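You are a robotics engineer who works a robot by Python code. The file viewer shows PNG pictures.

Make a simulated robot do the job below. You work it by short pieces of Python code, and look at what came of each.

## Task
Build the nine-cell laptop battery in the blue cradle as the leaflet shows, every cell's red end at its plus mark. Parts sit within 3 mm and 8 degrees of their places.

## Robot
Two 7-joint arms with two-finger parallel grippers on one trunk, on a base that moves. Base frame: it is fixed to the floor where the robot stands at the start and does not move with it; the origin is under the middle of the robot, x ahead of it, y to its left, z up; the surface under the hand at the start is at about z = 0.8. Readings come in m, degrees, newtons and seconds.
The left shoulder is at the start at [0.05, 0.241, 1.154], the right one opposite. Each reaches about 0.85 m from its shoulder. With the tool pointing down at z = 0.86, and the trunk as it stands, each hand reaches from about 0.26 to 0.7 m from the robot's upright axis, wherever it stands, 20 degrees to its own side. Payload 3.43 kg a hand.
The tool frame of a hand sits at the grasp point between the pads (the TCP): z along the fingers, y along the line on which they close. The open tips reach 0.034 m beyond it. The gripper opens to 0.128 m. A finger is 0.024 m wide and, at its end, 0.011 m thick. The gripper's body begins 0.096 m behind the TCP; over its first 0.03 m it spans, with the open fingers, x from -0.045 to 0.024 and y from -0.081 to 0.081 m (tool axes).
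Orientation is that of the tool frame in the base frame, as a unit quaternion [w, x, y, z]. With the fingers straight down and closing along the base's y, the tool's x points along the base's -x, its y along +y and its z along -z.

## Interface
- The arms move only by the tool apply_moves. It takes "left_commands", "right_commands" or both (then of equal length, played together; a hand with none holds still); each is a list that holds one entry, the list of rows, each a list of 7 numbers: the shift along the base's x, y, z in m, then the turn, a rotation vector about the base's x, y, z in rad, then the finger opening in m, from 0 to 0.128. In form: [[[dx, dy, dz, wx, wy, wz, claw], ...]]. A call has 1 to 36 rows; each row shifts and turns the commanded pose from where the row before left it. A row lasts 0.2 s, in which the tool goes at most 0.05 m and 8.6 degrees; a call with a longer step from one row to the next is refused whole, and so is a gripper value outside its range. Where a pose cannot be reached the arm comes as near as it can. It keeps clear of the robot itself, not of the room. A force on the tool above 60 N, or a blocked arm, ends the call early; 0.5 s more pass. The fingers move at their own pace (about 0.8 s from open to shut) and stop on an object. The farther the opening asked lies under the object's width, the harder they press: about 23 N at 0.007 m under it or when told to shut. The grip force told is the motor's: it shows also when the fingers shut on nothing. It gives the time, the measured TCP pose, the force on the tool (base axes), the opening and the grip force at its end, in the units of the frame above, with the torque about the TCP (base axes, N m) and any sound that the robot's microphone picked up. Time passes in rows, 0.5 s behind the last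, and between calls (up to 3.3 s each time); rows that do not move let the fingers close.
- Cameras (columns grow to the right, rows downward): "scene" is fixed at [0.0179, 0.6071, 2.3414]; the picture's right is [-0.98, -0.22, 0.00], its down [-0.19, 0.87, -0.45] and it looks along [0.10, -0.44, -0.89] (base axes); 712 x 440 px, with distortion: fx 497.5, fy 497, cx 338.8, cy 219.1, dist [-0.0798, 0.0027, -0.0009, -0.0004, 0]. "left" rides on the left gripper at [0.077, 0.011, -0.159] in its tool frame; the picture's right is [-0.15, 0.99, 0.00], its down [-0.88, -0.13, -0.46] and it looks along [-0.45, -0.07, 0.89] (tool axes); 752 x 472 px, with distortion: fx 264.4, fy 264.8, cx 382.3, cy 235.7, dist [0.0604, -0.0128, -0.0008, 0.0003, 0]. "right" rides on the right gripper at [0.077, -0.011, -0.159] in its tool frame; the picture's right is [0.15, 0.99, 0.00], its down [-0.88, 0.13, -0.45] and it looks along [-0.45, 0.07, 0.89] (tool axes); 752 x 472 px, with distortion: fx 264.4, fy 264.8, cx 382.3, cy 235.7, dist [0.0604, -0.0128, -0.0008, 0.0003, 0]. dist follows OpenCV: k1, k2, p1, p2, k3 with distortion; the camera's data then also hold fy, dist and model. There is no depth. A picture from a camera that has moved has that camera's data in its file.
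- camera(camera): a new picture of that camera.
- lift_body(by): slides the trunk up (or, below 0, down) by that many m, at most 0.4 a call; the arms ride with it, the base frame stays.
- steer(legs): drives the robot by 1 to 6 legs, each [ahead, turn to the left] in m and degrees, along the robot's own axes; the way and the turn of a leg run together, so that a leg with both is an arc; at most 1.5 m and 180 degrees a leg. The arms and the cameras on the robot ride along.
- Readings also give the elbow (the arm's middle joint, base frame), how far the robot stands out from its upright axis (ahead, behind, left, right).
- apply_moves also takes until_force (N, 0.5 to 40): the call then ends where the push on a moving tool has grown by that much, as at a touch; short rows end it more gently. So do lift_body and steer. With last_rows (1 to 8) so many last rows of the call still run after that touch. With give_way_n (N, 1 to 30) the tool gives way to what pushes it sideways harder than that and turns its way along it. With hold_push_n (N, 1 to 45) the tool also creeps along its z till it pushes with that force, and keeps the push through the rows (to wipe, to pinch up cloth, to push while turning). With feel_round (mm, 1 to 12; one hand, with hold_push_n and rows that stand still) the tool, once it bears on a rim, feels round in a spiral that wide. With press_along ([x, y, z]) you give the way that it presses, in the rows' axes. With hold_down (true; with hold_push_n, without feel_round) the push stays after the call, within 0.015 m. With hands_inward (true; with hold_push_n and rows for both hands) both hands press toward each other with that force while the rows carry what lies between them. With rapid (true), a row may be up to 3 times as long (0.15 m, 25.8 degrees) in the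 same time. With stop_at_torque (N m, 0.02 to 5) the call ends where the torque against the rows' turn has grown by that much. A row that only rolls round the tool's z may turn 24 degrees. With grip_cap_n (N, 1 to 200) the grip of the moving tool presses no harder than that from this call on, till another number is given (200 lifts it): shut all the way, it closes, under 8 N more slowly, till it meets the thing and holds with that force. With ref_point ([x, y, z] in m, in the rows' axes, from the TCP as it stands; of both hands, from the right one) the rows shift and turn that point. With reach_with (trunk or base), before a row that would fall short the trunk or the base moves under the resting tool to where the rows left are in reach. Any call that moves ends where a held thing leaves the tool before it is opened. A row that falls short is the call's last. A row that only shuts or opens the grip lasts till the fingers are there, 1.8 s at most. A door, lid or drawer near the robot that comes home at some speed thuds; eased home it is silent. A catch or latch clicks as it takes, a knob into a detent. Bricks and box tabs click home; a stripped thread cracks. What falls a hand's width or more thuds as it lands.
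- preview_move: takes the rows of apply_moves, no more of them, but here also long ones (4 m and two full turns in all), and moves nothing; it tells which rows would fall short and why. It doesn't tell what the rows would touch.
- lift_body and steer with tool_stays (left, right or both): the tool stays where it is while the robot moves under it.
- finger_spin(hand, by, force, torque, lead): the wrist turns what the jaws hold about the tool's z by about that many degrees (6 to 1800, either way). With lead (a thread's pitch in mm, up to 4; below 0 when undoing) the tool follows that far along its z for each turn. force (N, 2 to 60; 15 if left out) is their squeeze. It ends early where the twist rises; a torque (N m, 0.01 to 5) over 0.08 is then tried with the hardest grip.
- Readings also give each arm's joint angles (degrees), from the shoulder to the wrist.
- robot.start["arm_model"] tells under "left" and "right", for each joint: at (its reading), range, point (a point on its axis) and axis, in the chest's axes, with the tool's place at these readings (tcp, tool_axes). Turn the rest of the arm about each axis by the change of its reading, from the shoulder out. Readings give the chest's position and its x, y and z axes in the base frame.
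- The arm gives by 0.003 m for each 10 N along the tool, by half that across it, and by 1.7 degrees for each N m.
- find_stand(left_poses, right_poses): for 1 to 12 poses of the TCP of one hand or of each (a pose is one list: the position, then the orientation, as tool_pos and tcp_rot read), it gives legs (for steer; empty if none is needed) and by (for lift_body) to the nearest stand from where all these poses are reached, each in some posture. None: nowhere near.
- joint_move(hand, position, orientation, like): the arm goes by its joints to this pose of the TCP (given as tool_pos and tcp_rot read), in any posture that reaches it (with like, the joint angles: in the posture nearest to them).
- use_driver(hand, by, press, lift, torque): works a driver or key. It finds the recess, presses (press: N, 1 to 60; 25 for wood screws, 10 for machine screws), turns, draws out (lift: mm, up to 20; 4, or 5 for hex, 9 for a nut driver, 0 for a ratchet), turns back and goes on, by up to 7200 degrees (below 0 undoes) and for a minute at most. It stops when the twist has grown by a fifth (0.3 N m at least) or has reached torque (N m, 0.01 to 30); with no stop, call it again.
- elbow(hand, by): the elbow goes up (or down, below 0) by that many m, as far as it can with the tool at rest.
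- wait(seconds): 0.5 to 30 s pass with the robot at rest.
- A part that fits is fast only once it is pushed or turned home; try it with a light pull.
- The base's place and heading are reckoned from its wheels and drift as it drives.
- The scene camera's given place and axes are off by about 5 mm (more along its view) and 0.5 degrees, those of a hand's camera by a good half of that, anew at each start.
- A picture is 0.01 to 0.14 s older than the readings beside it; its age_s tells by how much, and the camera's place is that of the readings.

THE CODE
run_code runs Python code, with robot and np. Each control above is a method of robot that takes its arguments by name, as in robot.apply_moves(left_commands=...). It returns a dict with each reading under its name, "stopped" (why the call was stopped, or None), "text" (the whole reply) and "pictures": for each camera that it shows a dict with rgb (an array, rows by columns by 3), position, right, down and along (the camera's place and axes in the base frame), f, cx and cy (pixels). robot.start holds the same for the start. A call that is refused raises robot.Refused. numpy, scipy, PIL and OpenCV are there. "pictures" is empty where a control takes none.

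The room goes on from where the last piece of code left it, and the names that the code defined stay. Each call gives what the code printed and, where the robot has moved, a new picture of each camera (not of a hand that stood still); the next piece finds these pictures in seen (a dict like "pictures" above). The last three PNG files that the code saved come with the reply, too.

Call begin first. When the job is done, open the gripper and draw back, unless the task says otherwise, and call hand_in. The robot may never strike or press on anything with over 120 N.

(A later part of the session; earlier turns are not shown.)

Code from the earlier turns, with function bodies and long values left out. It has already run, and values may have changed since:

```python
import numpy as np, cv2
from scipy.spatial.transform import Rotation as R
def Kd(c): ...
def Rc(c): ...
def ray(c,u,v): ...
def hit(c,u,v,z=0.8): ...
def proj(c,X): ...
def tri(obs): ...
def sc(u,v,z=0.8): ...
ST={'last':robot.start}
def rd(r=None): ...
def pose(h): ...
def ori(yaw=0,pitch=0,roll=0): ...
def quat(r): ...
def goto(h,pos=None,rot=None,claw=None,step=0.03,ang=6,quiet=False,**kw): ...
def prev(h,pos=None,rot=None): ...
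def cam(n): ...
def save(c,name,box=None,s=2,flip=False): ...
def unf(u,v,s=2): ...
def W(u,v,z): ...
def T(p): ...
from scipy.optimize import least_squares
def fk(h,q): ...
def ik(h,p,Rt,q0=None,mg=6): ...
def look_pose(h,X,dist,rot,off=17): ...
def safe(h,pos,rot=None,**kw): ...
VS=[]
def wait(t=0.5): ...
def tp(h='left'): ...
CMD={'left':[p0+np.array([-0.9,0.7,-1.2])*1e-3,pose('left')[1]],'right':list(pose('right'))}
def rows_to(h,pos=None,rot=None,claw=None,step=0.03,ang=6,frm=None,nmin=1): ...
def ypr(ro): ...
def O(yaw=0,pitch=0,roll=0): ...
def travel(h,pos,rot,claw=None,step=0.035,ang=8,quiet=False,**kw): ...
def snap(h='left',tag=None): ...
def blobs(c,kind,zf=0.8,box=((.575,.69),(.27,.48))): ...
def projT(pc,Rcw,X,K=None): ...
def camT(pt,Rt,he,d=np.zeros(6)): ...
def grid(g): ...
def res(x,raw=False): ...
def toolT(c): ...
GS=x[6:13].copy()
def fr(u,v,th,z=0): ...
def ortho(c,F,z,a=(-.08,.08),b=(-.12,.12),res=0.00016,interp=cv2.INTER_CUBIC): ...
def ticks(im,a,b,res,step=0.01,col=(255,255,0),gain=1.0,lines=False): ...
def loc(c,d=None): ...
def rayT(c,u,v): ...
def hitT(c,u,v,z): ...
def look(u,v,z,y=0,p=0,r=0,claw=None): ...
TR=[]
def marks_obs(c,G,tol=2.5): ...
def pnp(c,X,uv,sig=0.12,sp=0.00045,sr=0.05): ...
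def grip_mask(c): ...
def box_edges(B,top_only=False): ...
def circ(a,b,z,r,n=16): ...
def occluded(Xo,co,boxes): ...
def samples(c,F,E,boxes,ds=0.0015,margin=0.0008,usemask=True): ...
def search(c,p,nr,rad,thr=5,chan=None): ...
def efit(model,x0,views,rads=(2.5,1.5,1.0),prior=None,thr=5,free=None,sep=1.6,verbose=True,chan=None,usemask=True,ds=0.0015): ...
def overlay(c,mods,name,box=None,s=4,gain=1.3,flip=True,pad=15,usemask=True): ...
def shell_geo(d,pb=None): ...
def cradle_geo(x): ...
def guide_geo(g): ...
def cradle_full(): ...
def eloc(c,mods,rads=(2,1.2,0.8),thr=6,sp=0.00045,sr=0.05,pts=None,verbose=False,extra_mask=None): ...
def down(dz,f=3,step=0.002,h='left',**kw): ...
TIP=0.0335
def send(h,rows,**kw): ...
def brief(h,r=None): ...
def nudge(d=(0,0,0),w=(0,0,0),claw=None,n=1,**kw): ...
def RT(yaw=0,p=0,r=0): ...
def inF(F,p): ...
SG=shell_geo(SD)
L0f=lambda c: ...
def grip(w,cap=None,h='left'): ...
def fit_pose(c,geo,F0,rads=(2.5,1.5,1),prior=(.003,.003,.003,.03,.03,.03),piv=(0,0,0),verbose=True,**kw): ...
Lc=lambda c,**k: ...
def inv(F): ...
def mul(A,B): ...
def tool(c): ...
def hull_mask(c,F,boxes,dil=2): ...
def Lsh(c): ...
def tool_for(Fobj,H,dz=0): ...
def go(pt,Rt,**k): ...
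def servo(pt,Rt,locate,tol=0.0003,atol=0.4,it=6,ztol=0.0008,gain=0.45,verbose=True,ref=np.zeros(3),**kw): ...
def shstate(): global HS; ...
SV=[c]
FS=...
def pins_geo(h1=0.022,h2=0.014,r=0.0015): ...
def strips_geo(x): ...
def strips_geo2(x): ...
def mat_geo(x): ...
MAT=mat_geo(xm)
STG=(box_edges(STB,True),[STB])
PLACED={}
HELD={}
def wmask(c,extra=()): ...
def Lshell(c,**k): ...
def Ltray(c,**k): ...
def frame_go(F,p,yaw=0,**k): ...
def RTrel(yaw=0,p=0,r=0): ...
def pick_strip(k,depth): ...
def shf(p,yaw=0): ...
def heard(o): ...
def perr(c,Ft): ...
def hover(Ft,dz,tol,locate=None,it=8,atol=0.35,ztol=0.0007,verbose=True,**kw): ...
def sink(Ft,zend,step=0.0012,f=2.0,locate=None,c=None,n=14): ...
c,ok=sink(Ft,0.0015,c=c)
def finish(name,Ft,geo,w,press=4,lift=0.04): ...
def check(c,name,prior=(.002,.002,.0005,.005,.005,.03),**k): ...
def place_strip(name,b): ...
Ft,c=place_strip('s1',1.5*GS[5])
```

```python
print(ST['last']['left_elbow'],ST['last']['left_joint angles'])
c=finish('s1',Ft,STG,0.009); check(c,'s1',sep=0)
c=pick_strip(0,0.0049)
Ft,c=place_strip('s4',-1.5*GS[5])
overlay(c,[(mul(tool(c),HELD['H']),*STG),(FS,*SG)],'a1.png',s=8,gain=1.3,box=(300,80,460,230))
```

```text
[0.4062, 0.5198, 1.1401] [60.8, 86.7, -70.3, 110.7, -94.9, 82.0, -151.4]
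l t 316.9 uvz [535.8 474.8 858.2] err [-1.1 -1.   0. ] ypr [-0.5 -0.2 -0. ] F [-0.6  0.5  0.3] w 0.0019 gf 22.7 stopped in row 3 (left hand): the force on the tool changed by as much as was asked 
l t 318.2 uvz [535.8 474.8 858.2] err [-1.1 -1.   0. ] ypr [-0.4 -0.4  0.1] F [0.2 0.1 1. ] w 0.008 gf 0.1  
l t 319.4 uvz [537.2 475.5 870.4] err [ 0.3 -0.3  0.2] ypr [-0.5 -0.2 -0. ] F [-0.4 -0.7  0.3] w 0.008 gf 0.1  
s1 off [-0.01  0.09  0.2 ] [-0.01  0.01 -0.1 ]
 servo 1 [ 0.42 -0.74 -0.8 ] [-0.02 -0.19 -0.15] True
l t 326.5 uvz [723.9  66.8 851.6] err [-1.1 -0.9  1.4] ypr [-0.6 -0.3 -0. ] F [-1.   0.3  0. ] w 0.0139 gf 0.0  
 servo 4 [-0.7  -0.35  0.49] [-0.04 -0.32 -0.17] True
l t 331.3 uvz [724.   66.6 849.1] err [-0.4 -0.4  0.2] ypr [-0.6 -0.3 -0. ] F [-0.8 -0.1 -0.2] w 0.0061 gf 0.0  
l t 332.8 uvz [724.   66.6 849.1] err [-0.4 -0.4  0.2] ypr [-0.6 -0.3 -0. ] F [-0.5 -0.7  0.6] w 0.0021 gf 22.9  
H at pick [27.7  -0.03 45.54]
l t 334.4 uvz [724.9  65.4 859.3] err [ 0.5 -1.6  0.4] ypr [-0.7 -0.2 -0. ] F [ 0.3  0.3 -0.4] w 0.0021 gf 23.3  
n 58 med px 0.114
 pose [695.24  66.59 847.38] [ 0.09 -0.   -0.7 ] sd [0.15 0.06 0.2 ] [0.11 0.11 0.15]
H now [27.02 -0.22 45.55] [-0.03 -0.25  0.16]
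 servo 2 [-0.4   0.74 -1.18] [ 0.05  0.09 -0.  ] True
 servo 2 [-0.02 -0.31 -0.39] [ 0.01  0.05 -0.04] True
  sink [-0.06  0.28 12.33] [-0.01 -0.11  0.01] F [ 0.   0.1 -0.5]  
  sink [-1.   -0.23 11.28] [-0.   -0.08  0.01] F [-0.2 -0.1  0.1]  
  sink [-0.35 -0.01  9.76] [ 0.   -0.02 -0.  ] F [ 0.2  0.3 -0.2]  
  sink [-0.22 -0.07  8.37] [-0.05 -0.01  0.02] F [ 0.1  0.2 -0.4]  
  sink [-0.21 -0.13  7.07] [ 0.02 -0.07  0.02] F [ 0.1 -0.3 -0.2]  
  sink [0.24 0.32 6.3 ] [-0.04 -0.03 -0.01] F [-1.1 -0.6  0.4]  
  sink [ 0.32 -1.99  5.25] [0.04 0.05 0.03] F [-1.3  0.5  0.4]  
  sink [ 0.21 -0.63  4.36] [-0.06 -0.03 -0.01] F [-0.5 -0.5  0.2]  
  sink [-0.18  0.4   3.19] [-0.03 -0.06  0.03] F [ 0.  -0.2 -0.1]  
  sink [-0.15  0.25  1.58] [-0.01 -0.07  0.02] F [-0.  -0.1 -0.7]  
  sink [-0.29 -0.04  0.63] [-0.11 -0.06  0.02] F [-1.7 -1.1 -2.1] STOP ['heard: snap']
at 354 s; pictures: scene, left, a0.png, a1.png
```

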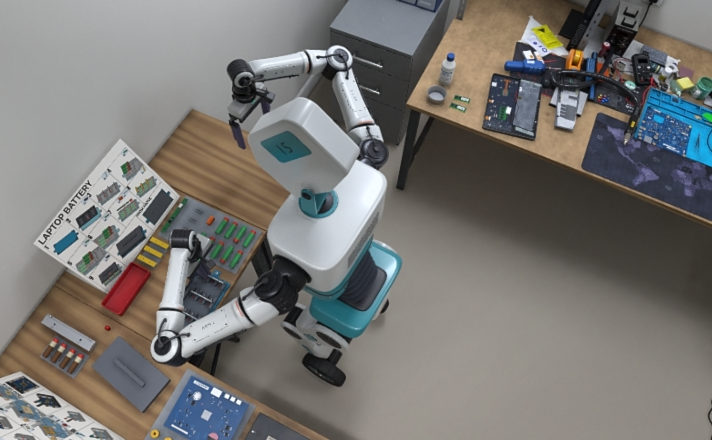

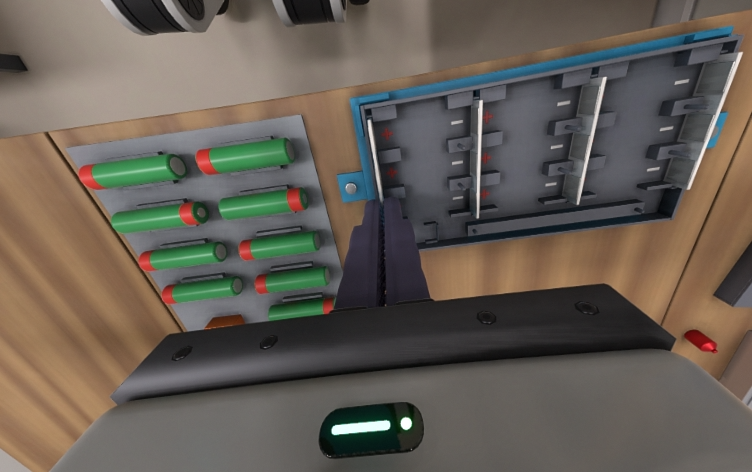

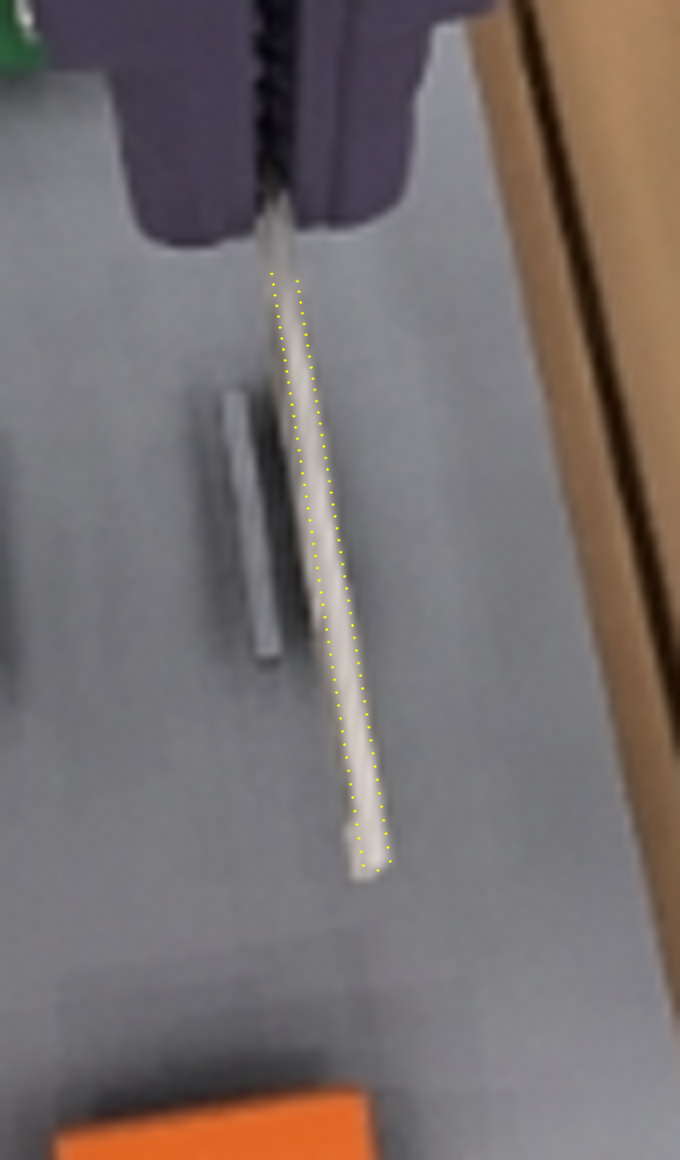

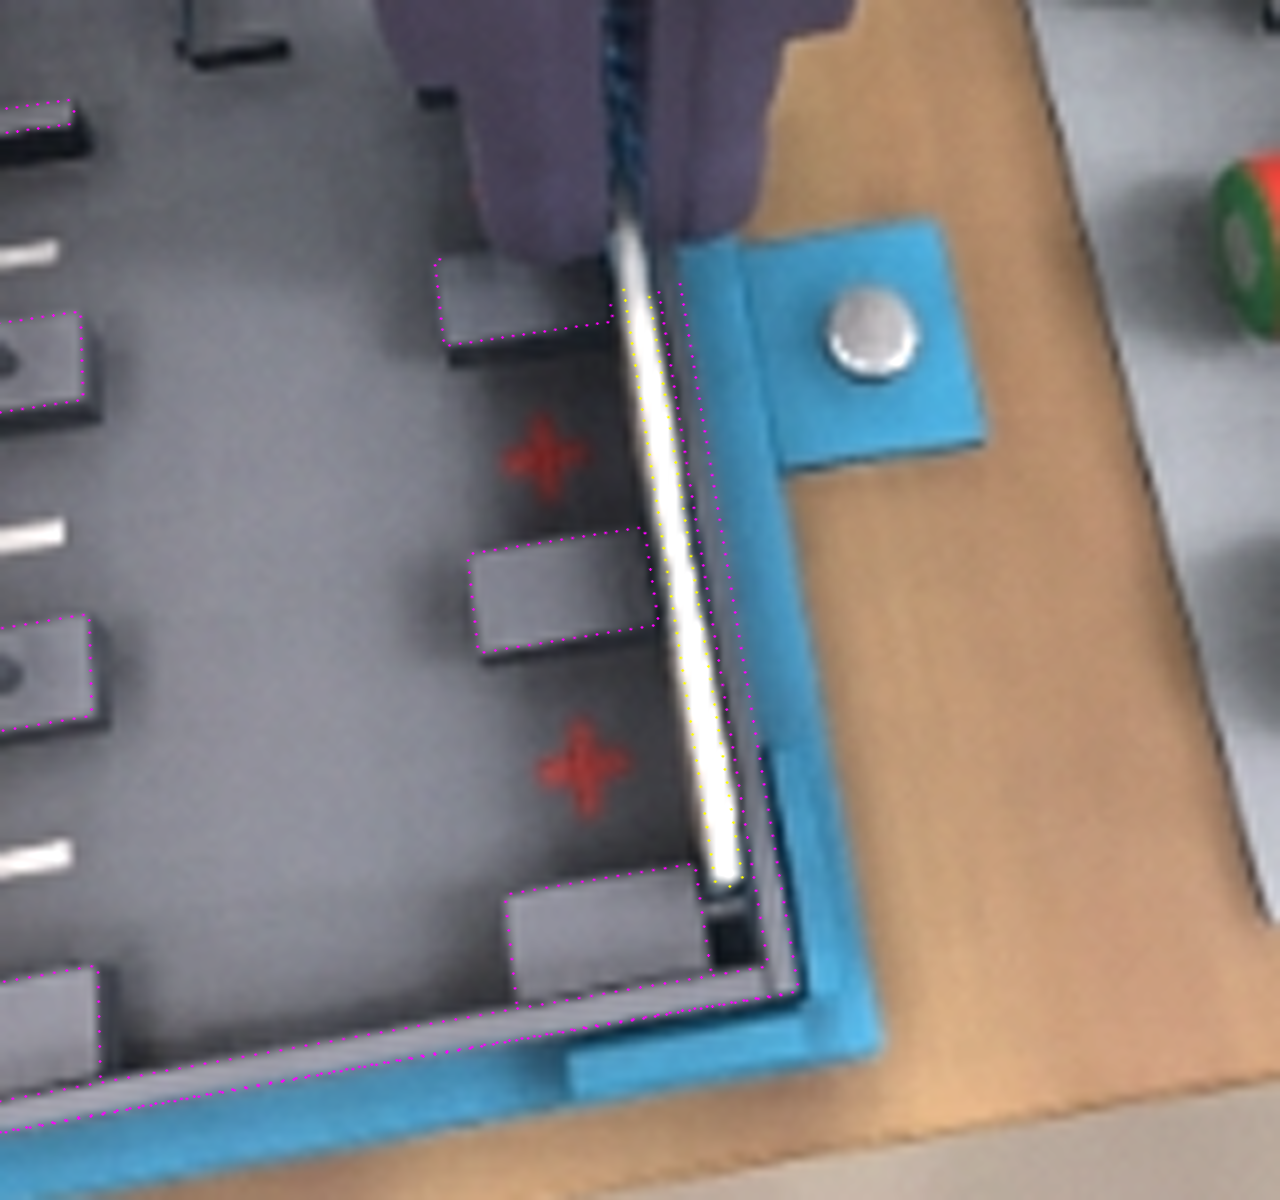

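```python
c=finish('s4',Ft,STG,0.009)
for n in('s1','s2','s3','s4'): check(c,n,sep=0)
def cell_edges(c,F,d):
    r,yb,hl,re=d; co=(c['pc']-F[0])@F[1]; D=np.hypot(co[0],co[2]); t0=np.arctan2(co[2],co[0]); al=np.arccos(r/D)
    E=[]; P_=lambda t,y,rr=r:(rr*np.cos(t),y,rr*np.sin(t))
    for s_ in(-1,1): E.append((P_(t0+s_*al,-0.029),P_(t0+s_*al,0.029)))
    ts=t0+np.linspace(-1.05,1.05,11)
    E+=[(P_(ts[i],yb),P_(ts[i+1],yb)) for i in range(10)]
    for s_ in(-1,1):
        off=0 if s_*co[1]<hl else np.pi   # the rim that is the outline
        if 'ends' in c: off=c['ends'][s_]
        E+=[(P_(ts[i]+off,s_*hl,re),P_(ts[i+1]+off,s_*hl,re)) for i in range(10)]
    return E
def efitv(model,x0,views,prior,rads=(2.5,1.5,1),thr=6,usemask=True,free=None):
    """like efit, with edges that depend on the view: model(x,c)->list of (F,E)"""
    x=np.array(x0,float);x0=x.copy(); free=np.arange(len(x)) if free is None else np.array(free)
    for rad in rads:
        M=[]
        for c in views:
            for k,(F,E) in enumerate(model(x,c)):
                idx,ts,p,nr=samples(c,F,E,[],usemask=usemask)
                if not len(idx): continue
                s_,gm,ok=search(c,p,nr,rad,thr)
                if 'xm' in c:
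                    pi=np.round(p).astype(int); ok&=c['xm'][pi[:,1],pi[:,0]]==0
                M.append((c,k,idx[ok],ts[ok],(p+nr*s_[:,None])[ok],nr[ok],np.clip(gm[ok]/20,.3,1)))
        def f(y):
            xx=x.copy();xx[free]=y;r=[];mm={id(c):model(xx,c) for c in views}
            for c,k,idx,ts,q,nr,w in M:
                F,E=mm[id(c)][k];E=np.array(E)
                X=(E[idx,0]+(E[idx,1]-E[idx,0])*ts[:,None])@F[1].T+F[0]
                r.append(((projT(c['pc'],c['Rw'],X)-q)*nr).sum(1)*w/0.25)
            return np.concatenate(r+[(y-x0[free])/np.array(prior)[free]])
        so=least_squares(f,x[free],loss='cauchy',x_scale=1e-3,max_nfev=15);x[free]=so.x
    n=len(so.fun)-len(free); return x,n,np.median(abs(so.fun[:n]))*0.25
CD=np.array([0.009,-0.0225,0.032,0.0085])
Fm=fr(0,0,GS[3])
CI={'A':(.4718,.177,0),'B':(.510,.177,180),'C':(.5483,.177,0),'D':(.5866,.177,0),'E':(.625,.177,180),'F':(.4718,.0895,0),'G':(.510,.0895,180),'H':(.5483,.0895,0),'I':(.5866,.0895,0)}
CELLS={k:(inF(Fm,[a_,b_,0.812]),Fm[1]@R.from_euler('z',y_,degrees=True).as_matrix()) for k,(a_,b_,y_) in CI.items()}
overlay(TR[0],[(F,cell_edges(TR[0],F,CD),[]) for F in CELLS.values()],'a0.png',s=6,gain=1)
overlay(TR[6],[(F,cell_edges(TR[6],F,CD),[]) for F in CELLS.values()],'a1.png',s=6,gain=1)
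```

```text
l t 355.5 uvz [532.  262.8 856.8] err [-0.8 -2.1  0. ] ypr [-0.6 -0.3 -0.2] F [-1.2 -2.6  0.4] w 0.0021 gf 22.8 stopped in row 3 (left hand): the force on the tool changed by as much as was asked 
l t 356.8 uvz [532.5 263.7 857.1] err [-0.3 -1.2  0.3] ypr [-0.4 -0.5  0.2] F [ 0.7  0.2 -0.5] w 0.0082 gf 0.1  
l t 358.0 uvz [532.3 263.9 870. ] err [-0.4 -1.   1.2] ypr [-0.4 -0.5  0.2] F [ 0.2 -0.5  0. ] w 0.0082 gf 0.2  
s1 off [0.16 0.55 0.18] [ 0.04 -0.03 -0.05]
s2 off [0.06 0.28 0.27] [ 0.04 -0.02 -0.28]
s3 off [0.11 0.25 0.22] [ 0.04 -0.02 -0.35]
s4 off [-0.1   0.    0.43] [-0.01 -0.03 -0.09]
at 359 s; pictures: scene, left, a0.png, a1.png
```

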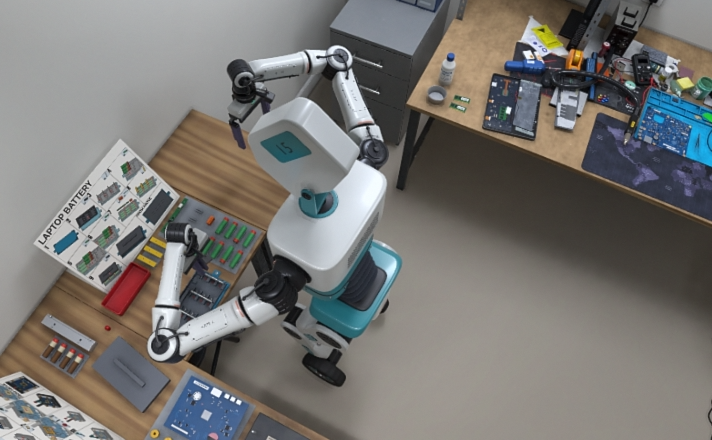

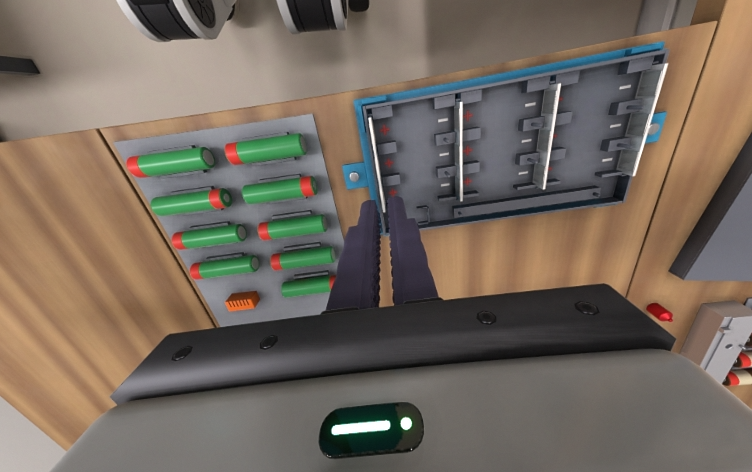

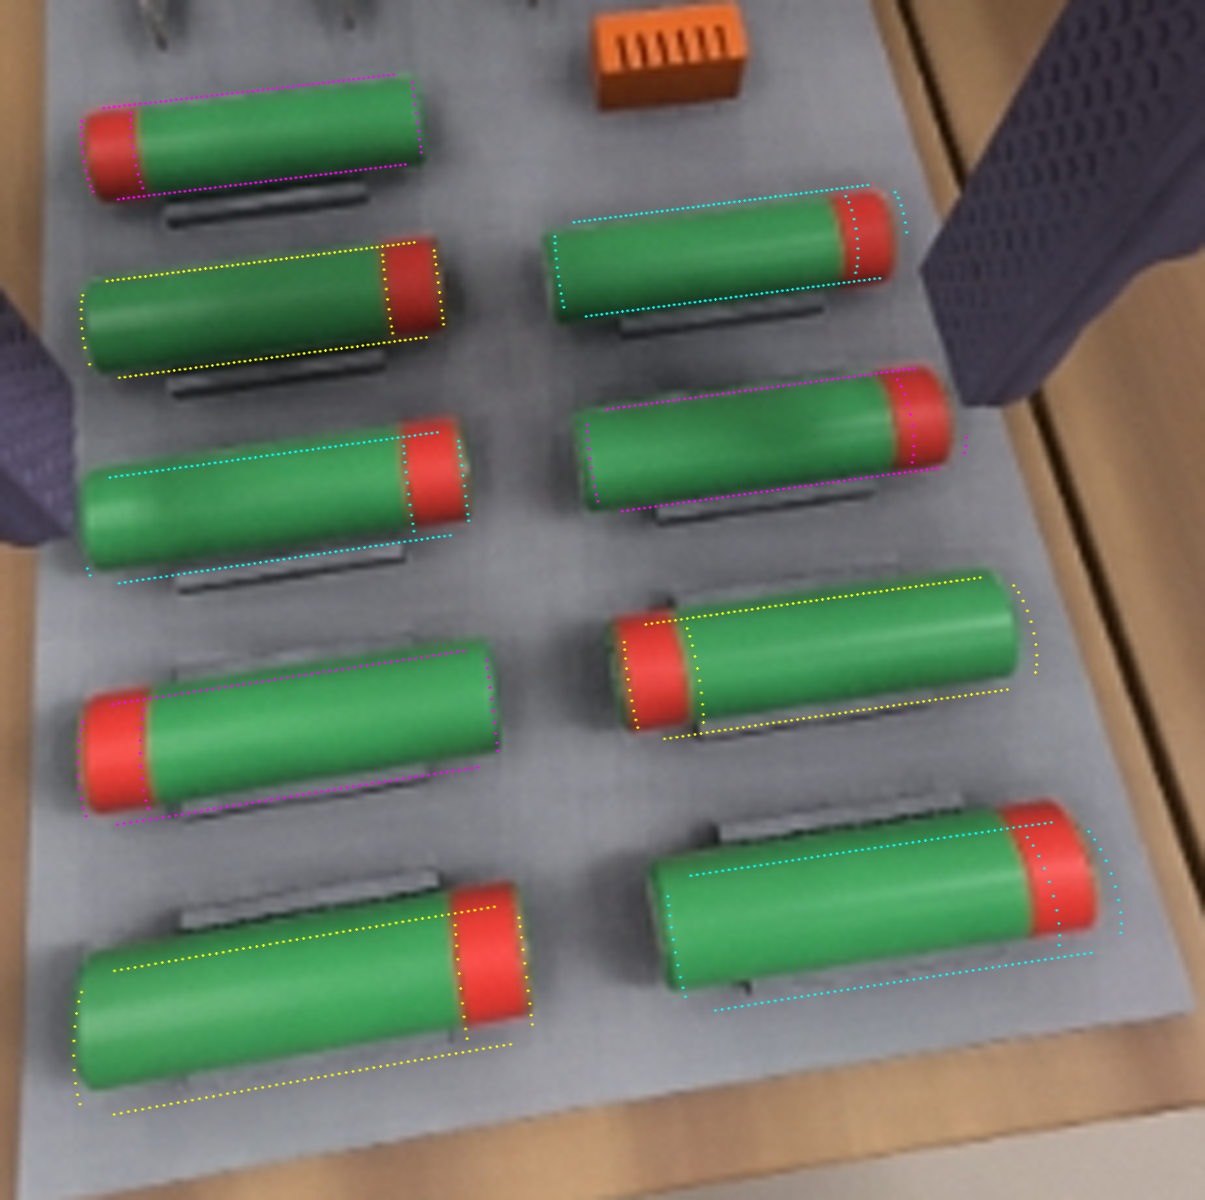

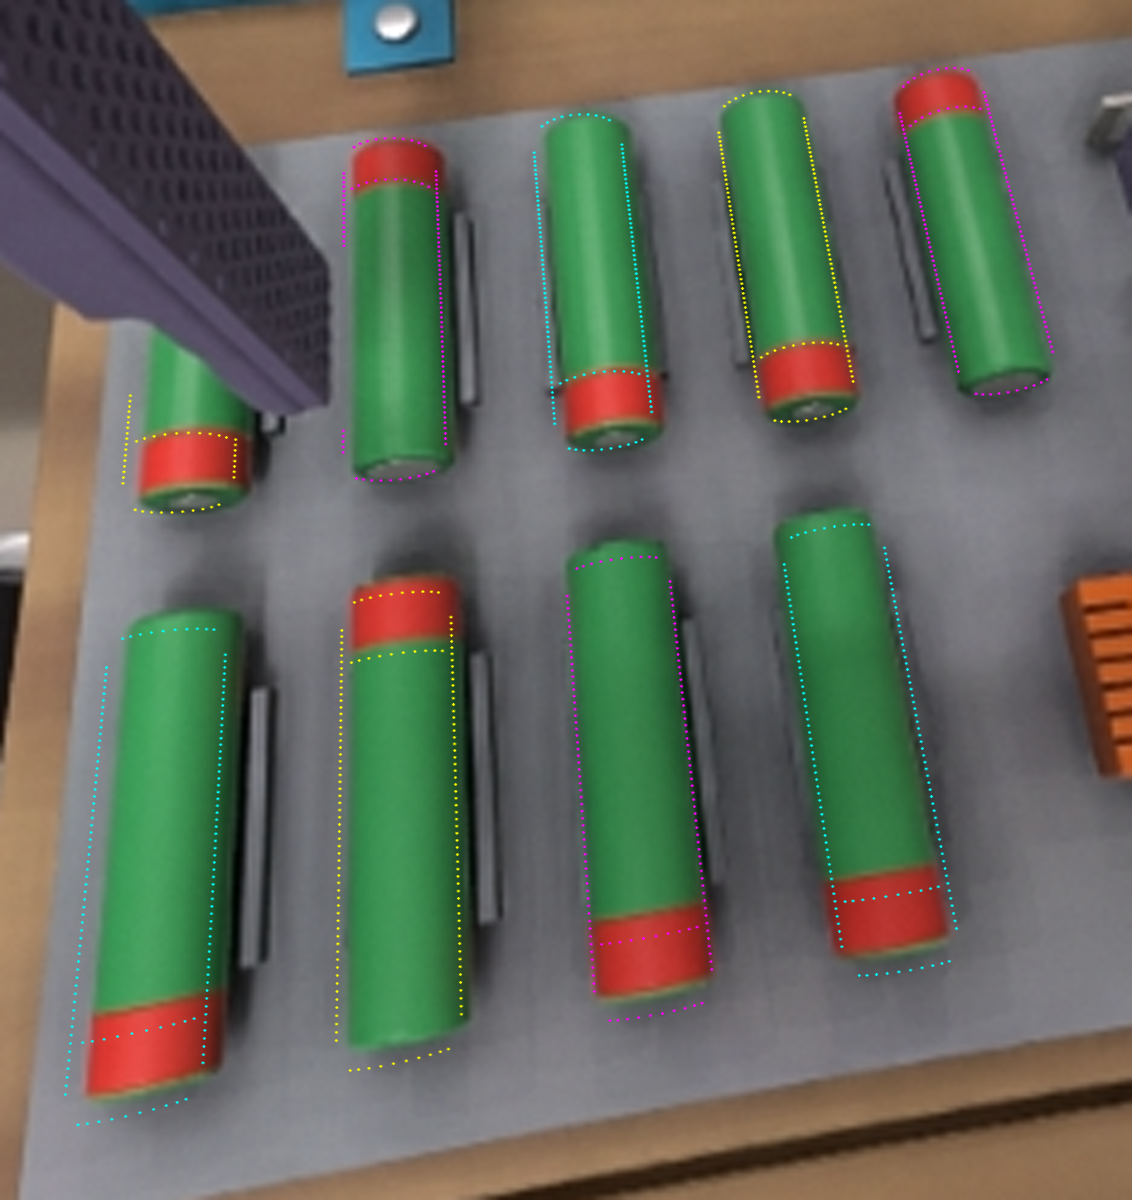

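```python
CI={'A':(.4752,.177,0),'B':(.512,.177,180),'C':(.5503,.177,0),'D':(.5873,.177,0),'E':(.625,.177,180),'F':(.4745,.092,0),'G':(.5112,.092,180),'H':(.5485,.092,0),'I':(.5858,.092,0)}
keys=list(CI)
TV=[TR[0],TR[1],TR[6],SV[6],VS[-1],SV[4]]
for c in TV:
    eloc(c,[MAT,cradle_full()] if c['id']<29 else [MAT,(FS,*SG)],extra_mask=None)
def cells_model(x,c):
    out=[]
    for i,k in enumerate(keys):
        F=(inF(Fm,[x[5+3*i],x[6+3*i],x[4]]),Fm[1]@R.from_euler('z',np.radians(CI[k][2])+x[7+3*i]).as_matrix())
        out.append((F,cell_edges(c,F,x[:4])))
    return out
x0=np.r_[CD,0.812,np.array([[CI[k][0],CI[k][1],0] for k in keys]).ravel()]
xq,n,e=efitv(cells_model,x0,TV,prior=np.r_[[.002,.002,.002,.0002,.003],[.003,.003,.03]*9],rads=(2,1.2,1))
print(n,e,(xq[:5]*1e3).round(2)); print((xq[5:].reshape(-1,3)*[1e3,1e3,57.3]).round(2))
CD=xq[:4]; CELLS={k:m[0] for k,m in zip(keys,cells_model(xq,TV[0]))}
overlay(TR[0],[(F,cell_edges(TR[0],F,CD),[]) for F in CELLS.values()],'a0.png',s=6,gain=1)
def rails(x):
    E=[];B=[]
    for k in 'ABCDE':
        p=Fm[1].T@CELLS[k][0]; a_=xq[5]+(xq[17]-xq[5])/4*'ABCDE'.index(k)+x[4]
        for s_ in(-1,1):
            b=(*sorted((a_+s_*x[0],a_+s_*x[1])),p[1]-x[2],p[1]+x[2],0.803,x[3]);B.append(b);E+=box_edges(b,True)
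        B.append((p[0]-.0075,p[0]+.0075,p[1]-.032,p[1]+.032,.806,.819))
    return Fm,E,B
xr,sd=efit(rails,[.0095,.0125,.02,.807,0],TV,sep=0);print(xr*1e3)
overlay(TV[3],[rails(xr)],'a1.png',s=7,gain=1.2)
```

```text
3808 0.1876216487950016 [  9.06 -22.19  31.78   8.91 811.7 ]
[[474.83 176.72  -0.07]
 [511.77 176.4   -0.02]
 [550.38 176.83  -0.05]
 [587.25 176.82  -0.14]
 [624.18 176.36  -0.09]
 [474.81  92.19  -0.12]
 [511.73  91.62  -0.04]
 [548.6   92.12  -0.09]
 [585.36  92.1    0.05]]
n 1539 med px 0.268
[  9.52705668  12.09201088  19.52577951 806.60972971   0.12323969]
at 359 s; pictures: a0.png, a1.png
```

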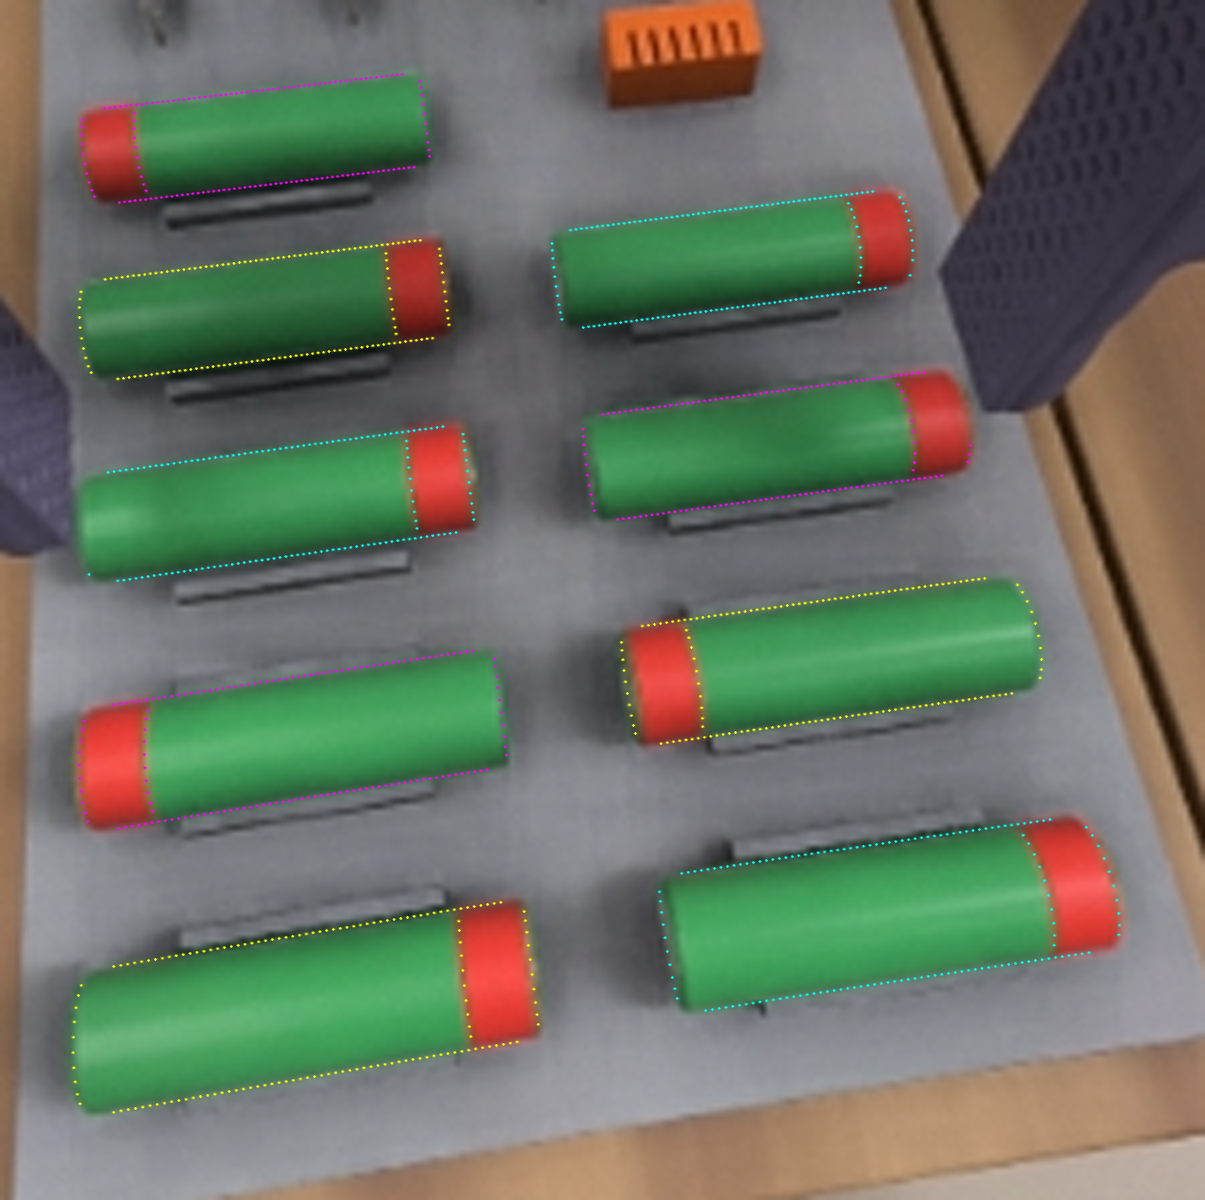

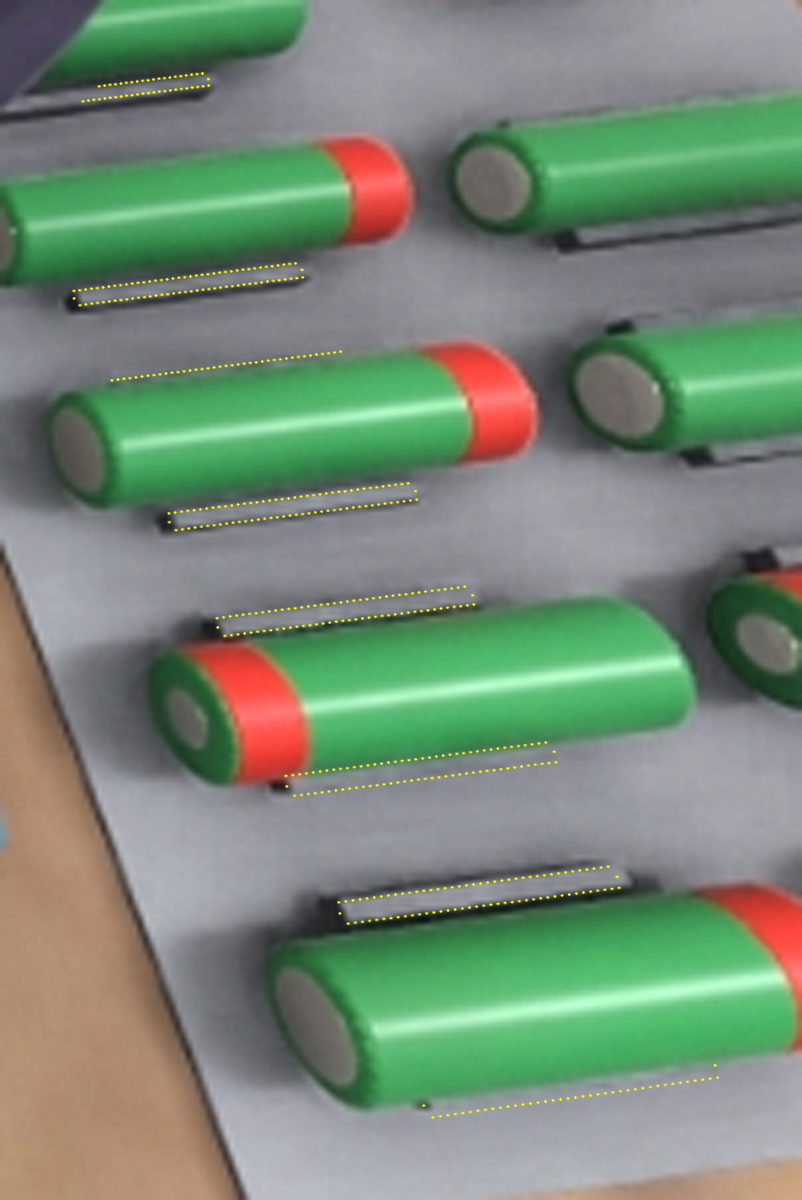

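```python
CB=(-.009,.009,-.0325,.0325,-.009,.009)
def Lcells(c,**k):
    t=toolT(c); loc(c)
    m=np.zeros((472,752),np.uint8)
    if HELD: m|=hull_mask(c,mul(t,HELD['H']),HELD['B'],3)
    return eloc(c,[MAT]+[(F,cell_edges(c,F,CD),[]) for F in CELLS.values()],extra_mask=m,**k)
def fit_cell(c,F0,prior=(.001,.001,.0003,.003,1e-5,.02),rads=(2,1.2,1)):
    def md(x,c):
        F=(F0[0]+F0[1]@x[:3],F0[1]@R.from_rotvec(x[3:]).as_matrix()); return [(F,cell_edges(c,F,CD))]
    x,n,e=efitv(md,np.zeros(6),c if isinstance(c,list) else [c],prior,rads=rads)
    return md(x,c[0] if isinstance(c,list) else c)[0][0],x,n,e
def pick_cell(k,d=0.0033):
    F=CELLS[k]; pg=inF(F,[0,0,TIP-d+0.0002]); Rg=F[1]@RTrel(90)
    p=T(CMD['left'][0])
    go(pg+[0,0,0.05],Rg,claw=0.027,quiet=True)
    go(pg+[0,0,0.019],Rg,step=0.012,quiet=True)
    c=servo(pg+[0,0,0.017],Rg,Lcells,tol=0.0012,it=3,ztol=0.002)
    down(c['pt'][2]-pg[2]-0.0007,3,0.003)
    c=servo(pg,Rg,Lcells,tol=(0.0006,0.001),it=7,ztol=0.0005)
    grip(0.006,cap=15)
    del CELLS[k]
    H=mul(inv(tool(c)),F); HELD.update(H=H,B=[CB])
    c=Lcells(loc(snap())); F1,x,n,e=fit_cell(c,F); H=mul(inv(tool(c)),F1); HELD['H']=H
    print('H at pick',(H[0]*1e3).round(2),n,round(e,2))
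    nudge([0,0,0.009],n=3,until_force=6); nudge([0,0,0.042],n=3); brief('left')
    c=Lcells(loc(snap())); F2,x,n,e=fit_cell(c,mul(tool(c),H))
    HELD['H']=H=mul(inv(tool(c)),F2); print('H now',(H[0]*1e3).round(2),'axis',H[1][:,1].round(4),n,round(e,2))
    overlay(c,[(F2,cell_edges(c,F2,CD),[])],'a0.png',s=8,pad=35,gain=1)
    return c
c=pick_cell('D')
```

```text
servo 2 [-0.01 -0.41 -0.51] [ 0.07 -0.05  0.02] True
l t 366.2 uvz [590.7 167.4 841.9] err [ 1.2 -1.7 -0. ] ypr [89.1 -0.2  0.1] F [ 0.3 -0.5  0. ] w 0.027 gf 0.1  
 servo 4 [-0.36 -0.27  0.31] [-0.03 -0.05  0.04] True
l t 371.2 uvz [590.3 167.9 841.1] err [ 0.1 -1.7 -0.9] ypr [89.1 -0.2  0.1] F [-0.3  0.9  0.1] w 0.017 gf 13.7  
H at pick [ 0.3  -0.04 30.17] 44 0.17
l t 373.7 uvz [591.7 168.4 894.3] err [ 1.6 -1.2  1.3] ypr [89.1 -0.2  0.1] F [ 0.1  0.  -1.2] w 0.017 gf 13.3  
H now [ 0.45  0.19 30.08] axis [-1.      0.0068  0.0031] 42 0.12
at 374 s; pictures: scene, left, a0.png
```

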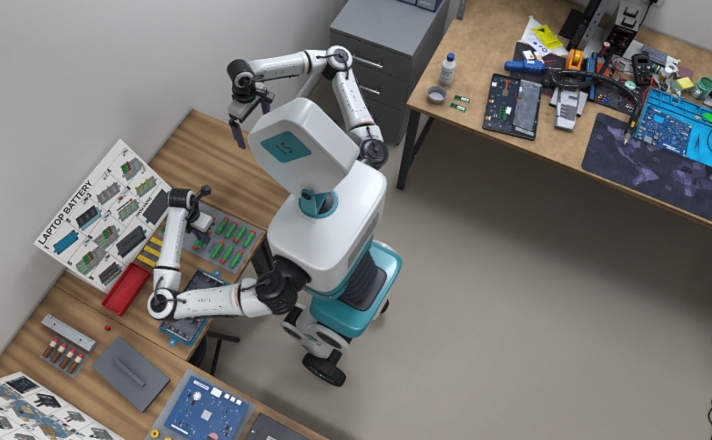

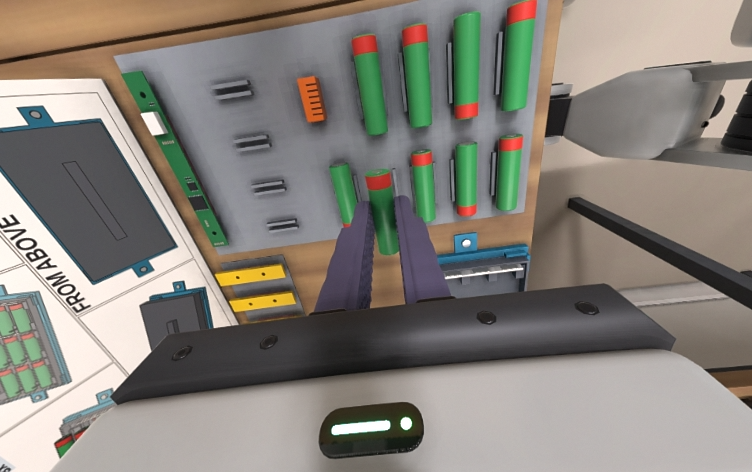

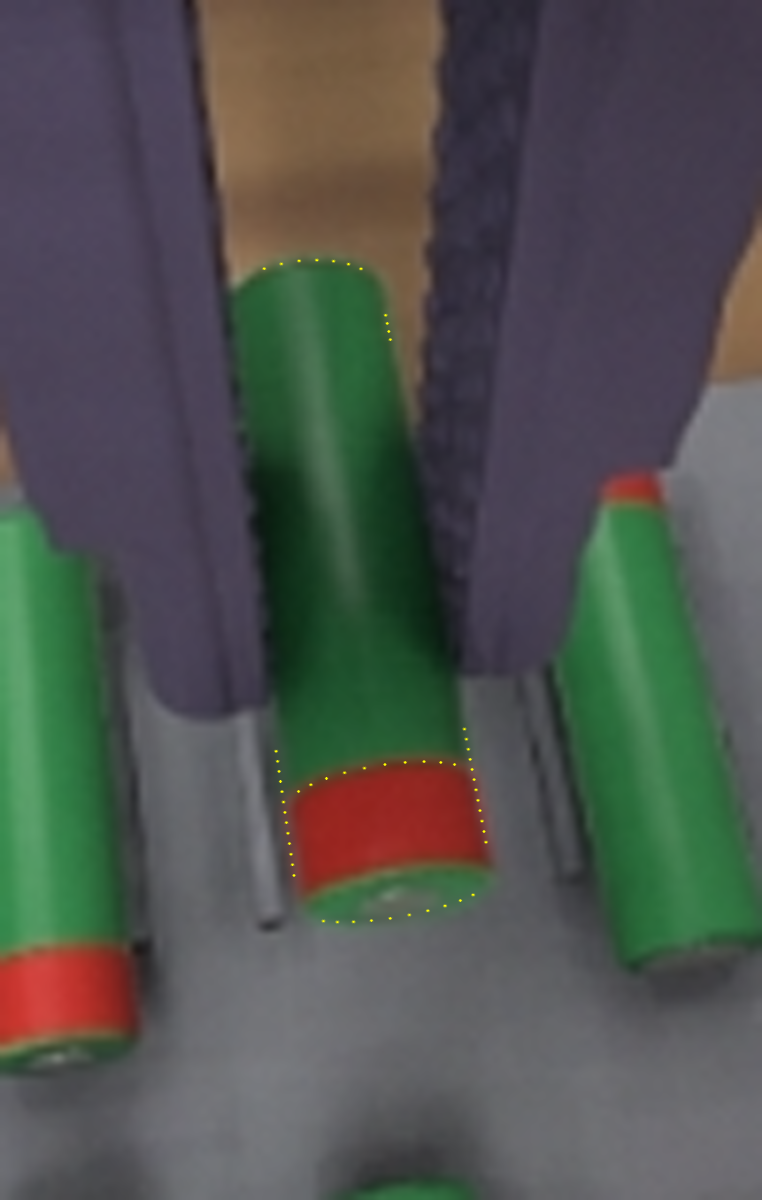

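```python
def square_H():
    H=HELD['H']; ax=H[1][:,1].copy(); ax[1]=0.001; ax/=np.linalg.norm(ax)
    zz=np.array([0,0,-1.]); xx=np.cross(ax,zz); xx/=np.linalg.norm(xx); zz=np.cross(xx,ax)
    HELD['H']=(np.array([H[0][0],-0.0001,H[0][2]]),np.c_[xx,ax,zz])
def cell_target(i,j,phi=0):
    F=shf([i*GS[4],j*GS[5]+0.0002,0.009]); return (F[0],F[1]@R.from_euler('y',phi,degrees=True).as_matrix())
def place_cell(i,j,phi,zend):
    square_H(); Ft=cell_target(i,j,phi)
    go(*tool_for(Ft,HELD['H'],0.05),quiet=True,ang=7)
    go(*tool_for(Ft,HELD['H'],0.027),step=0.01,quiet=True)
    c=hover(Ft,0.024,0.001,it=3,ztol=0.002)
    c=hover(Ft,0.0195,(0.0008,0.0004),ztol=0.001)
    c,ok=sink(Ft,0.012,step=0.0025,c=c)
    if ok: c,ok=sink(Ft,zend,step=0.0015,c=c)
    overlay(c,[(F_:=mul(tool(c),HELD['H']),cell_edges(c,F_,CD),[]),(FS,*SG)],'a1.png',s=8,gain=1.3,box=(300,130,470,270))
    return Ft,c
Ft,c=place_cell(-1,1,19,0.0015)
print(ST['last']['left_joint angles'],ST['last']['left_elbow'])
```

```text
servo 3 [-0.04  0.62 -0.38] [-0.04  0.14 -0.04] True
 servo 3 [ 0.47 -0.3   0.4 ] [-0.09  0.18 -0.  ] True
  sink [-0.15 -0.11 16.4 ] [ 0.08 -0.05 -0.01] F [ 0.3  0.1 -0.4]  
  sink [-0.23 -0.09 14.1 ] [ 0.05 -0.21 -0.  ] F [ 0.2  0.1 -1. ]  
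  sink [-1.09 -0.52 12.06] [ 0.04 -0.06  0.03] F [-0.2  0.  -0.4]  
  sink [-0.12 -0.05 10.24] [ 0.08 -0.12 -0.01] F [-0.6  0.1 -0.3]  
  sink [-0.19 -0.07  9.06] [ 0.03 -0.17  0.02] F [ 0.2  0.1 -0.4]  
  sink [0.45 0.24 8.37] [ 0.06 -0.21  0.01] F [-0.2  0.2 -0.1]  
  sink [0.58 0.4  6.79] [ 0.08 -0.11 -0.01] F [ 0.   0.4 -0.4]  
  sink [-0.38 -0.08  5.62] [ 0.01 -0.08  0.01] F [ 0.3  0.  -0.6]  
  sink [-0.39  0.02  3.89] [ 0.05 -0.13  0.01] F [-0.1 -0.2 -0.1]  
  sink [ 0.07 -0.91  2.62] [-0.03 -0.15 -0.  ] F [-0.1  0.  -0.4]  
  sink [0.57 0.09 1.94] [ 0.07 -0.07  0.02] F [-0.1  0.5 -0.8]  
  sink [0.35 0.06 0.77] [ 0.08 -0.09  0.05] F [-0.6  0.  -0.5]  
[57.3, 77.5, -66.9, 107.3, -89.0, 99.6, -56.6] [0.4396, 0.497, 1.1079]
at 395 s; pictures: scene, left, a1.png
```

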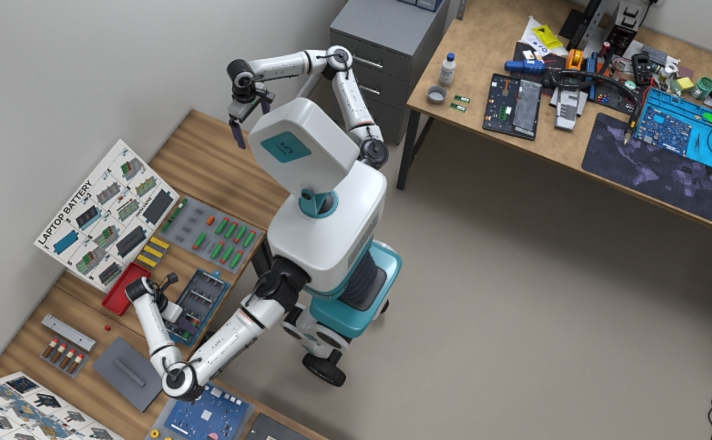

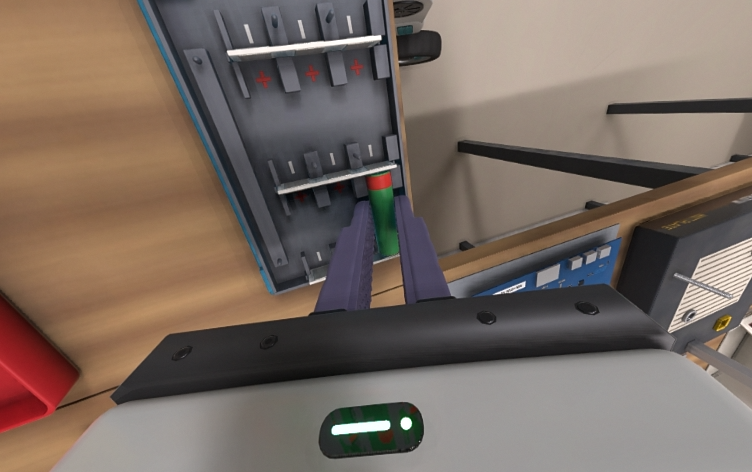

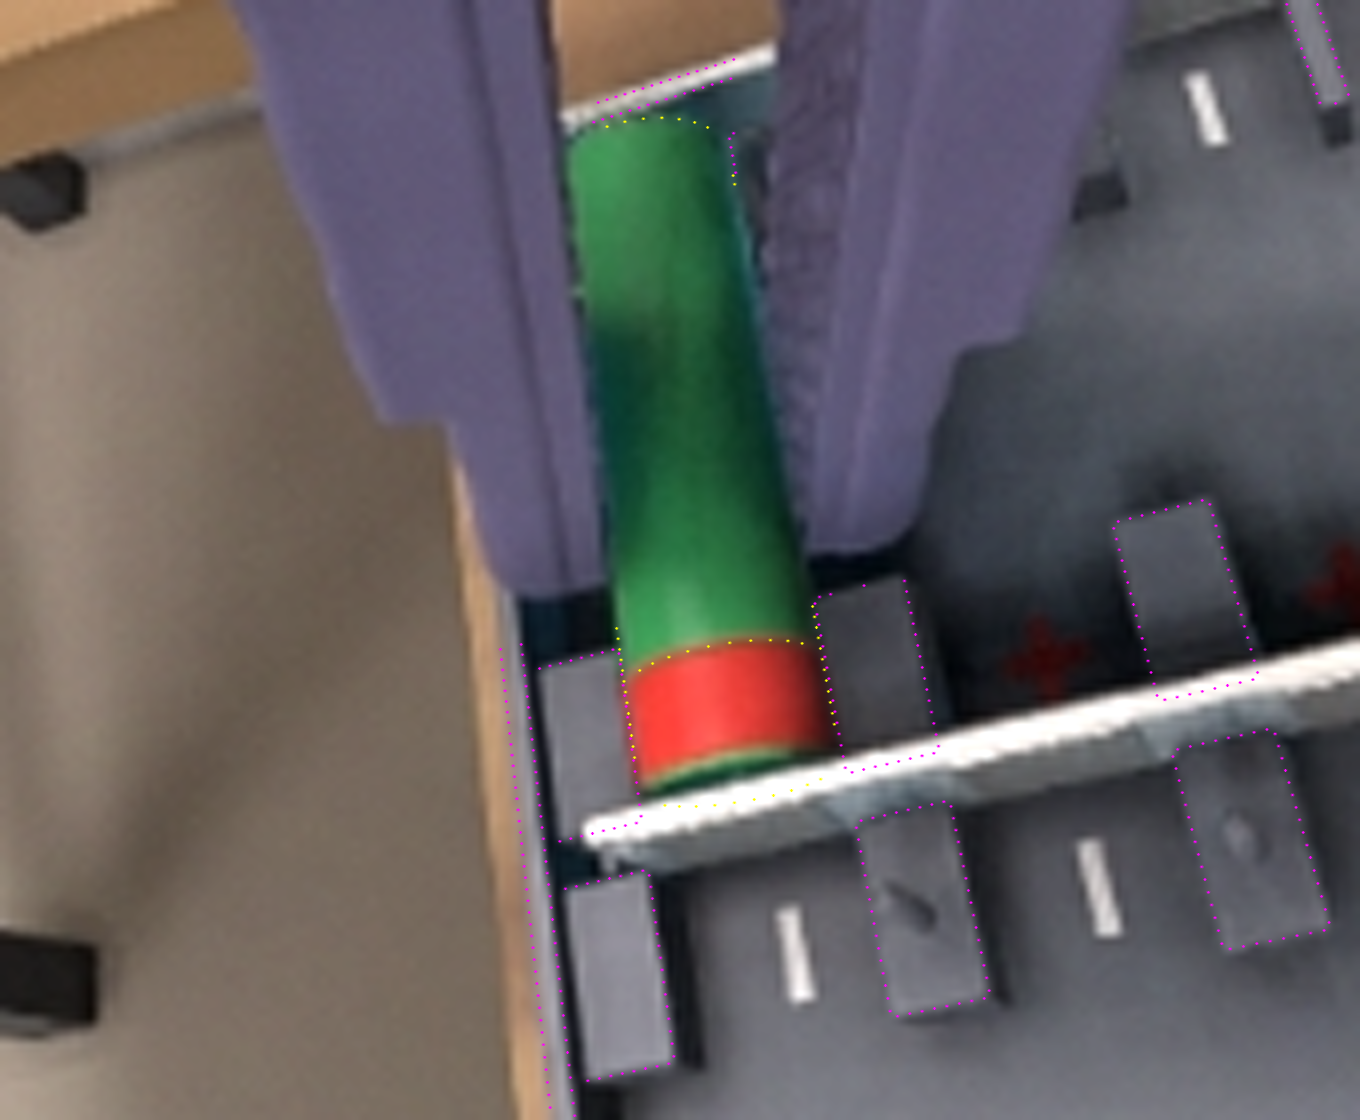

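```python
o=down(0.003,4,0.0007); c=Lshell(loc(snap())); e,w=perr(c,Ft); print(e*1e3,w,T(ST['last']['left_mean force']))
```

```text
l t 397.1 uvz [488.5 440.  848.4] err [-0.  -0.7  0. ] ypr [89.1  0.3 18.8] F [-1.3  0.5  0.7] w 0.0172 gf 13.5 stopped in row 5 (left hand): the force on the tool changed by as much as was asked ['heard: snap']
[-0.25352666  0.05805262 -0.4145093 ] [ 0.10782519 -0.0925924   0.05782534] [-0.47960644  0.14992553  0.36      ]
at 398 s; pictures: scene
```

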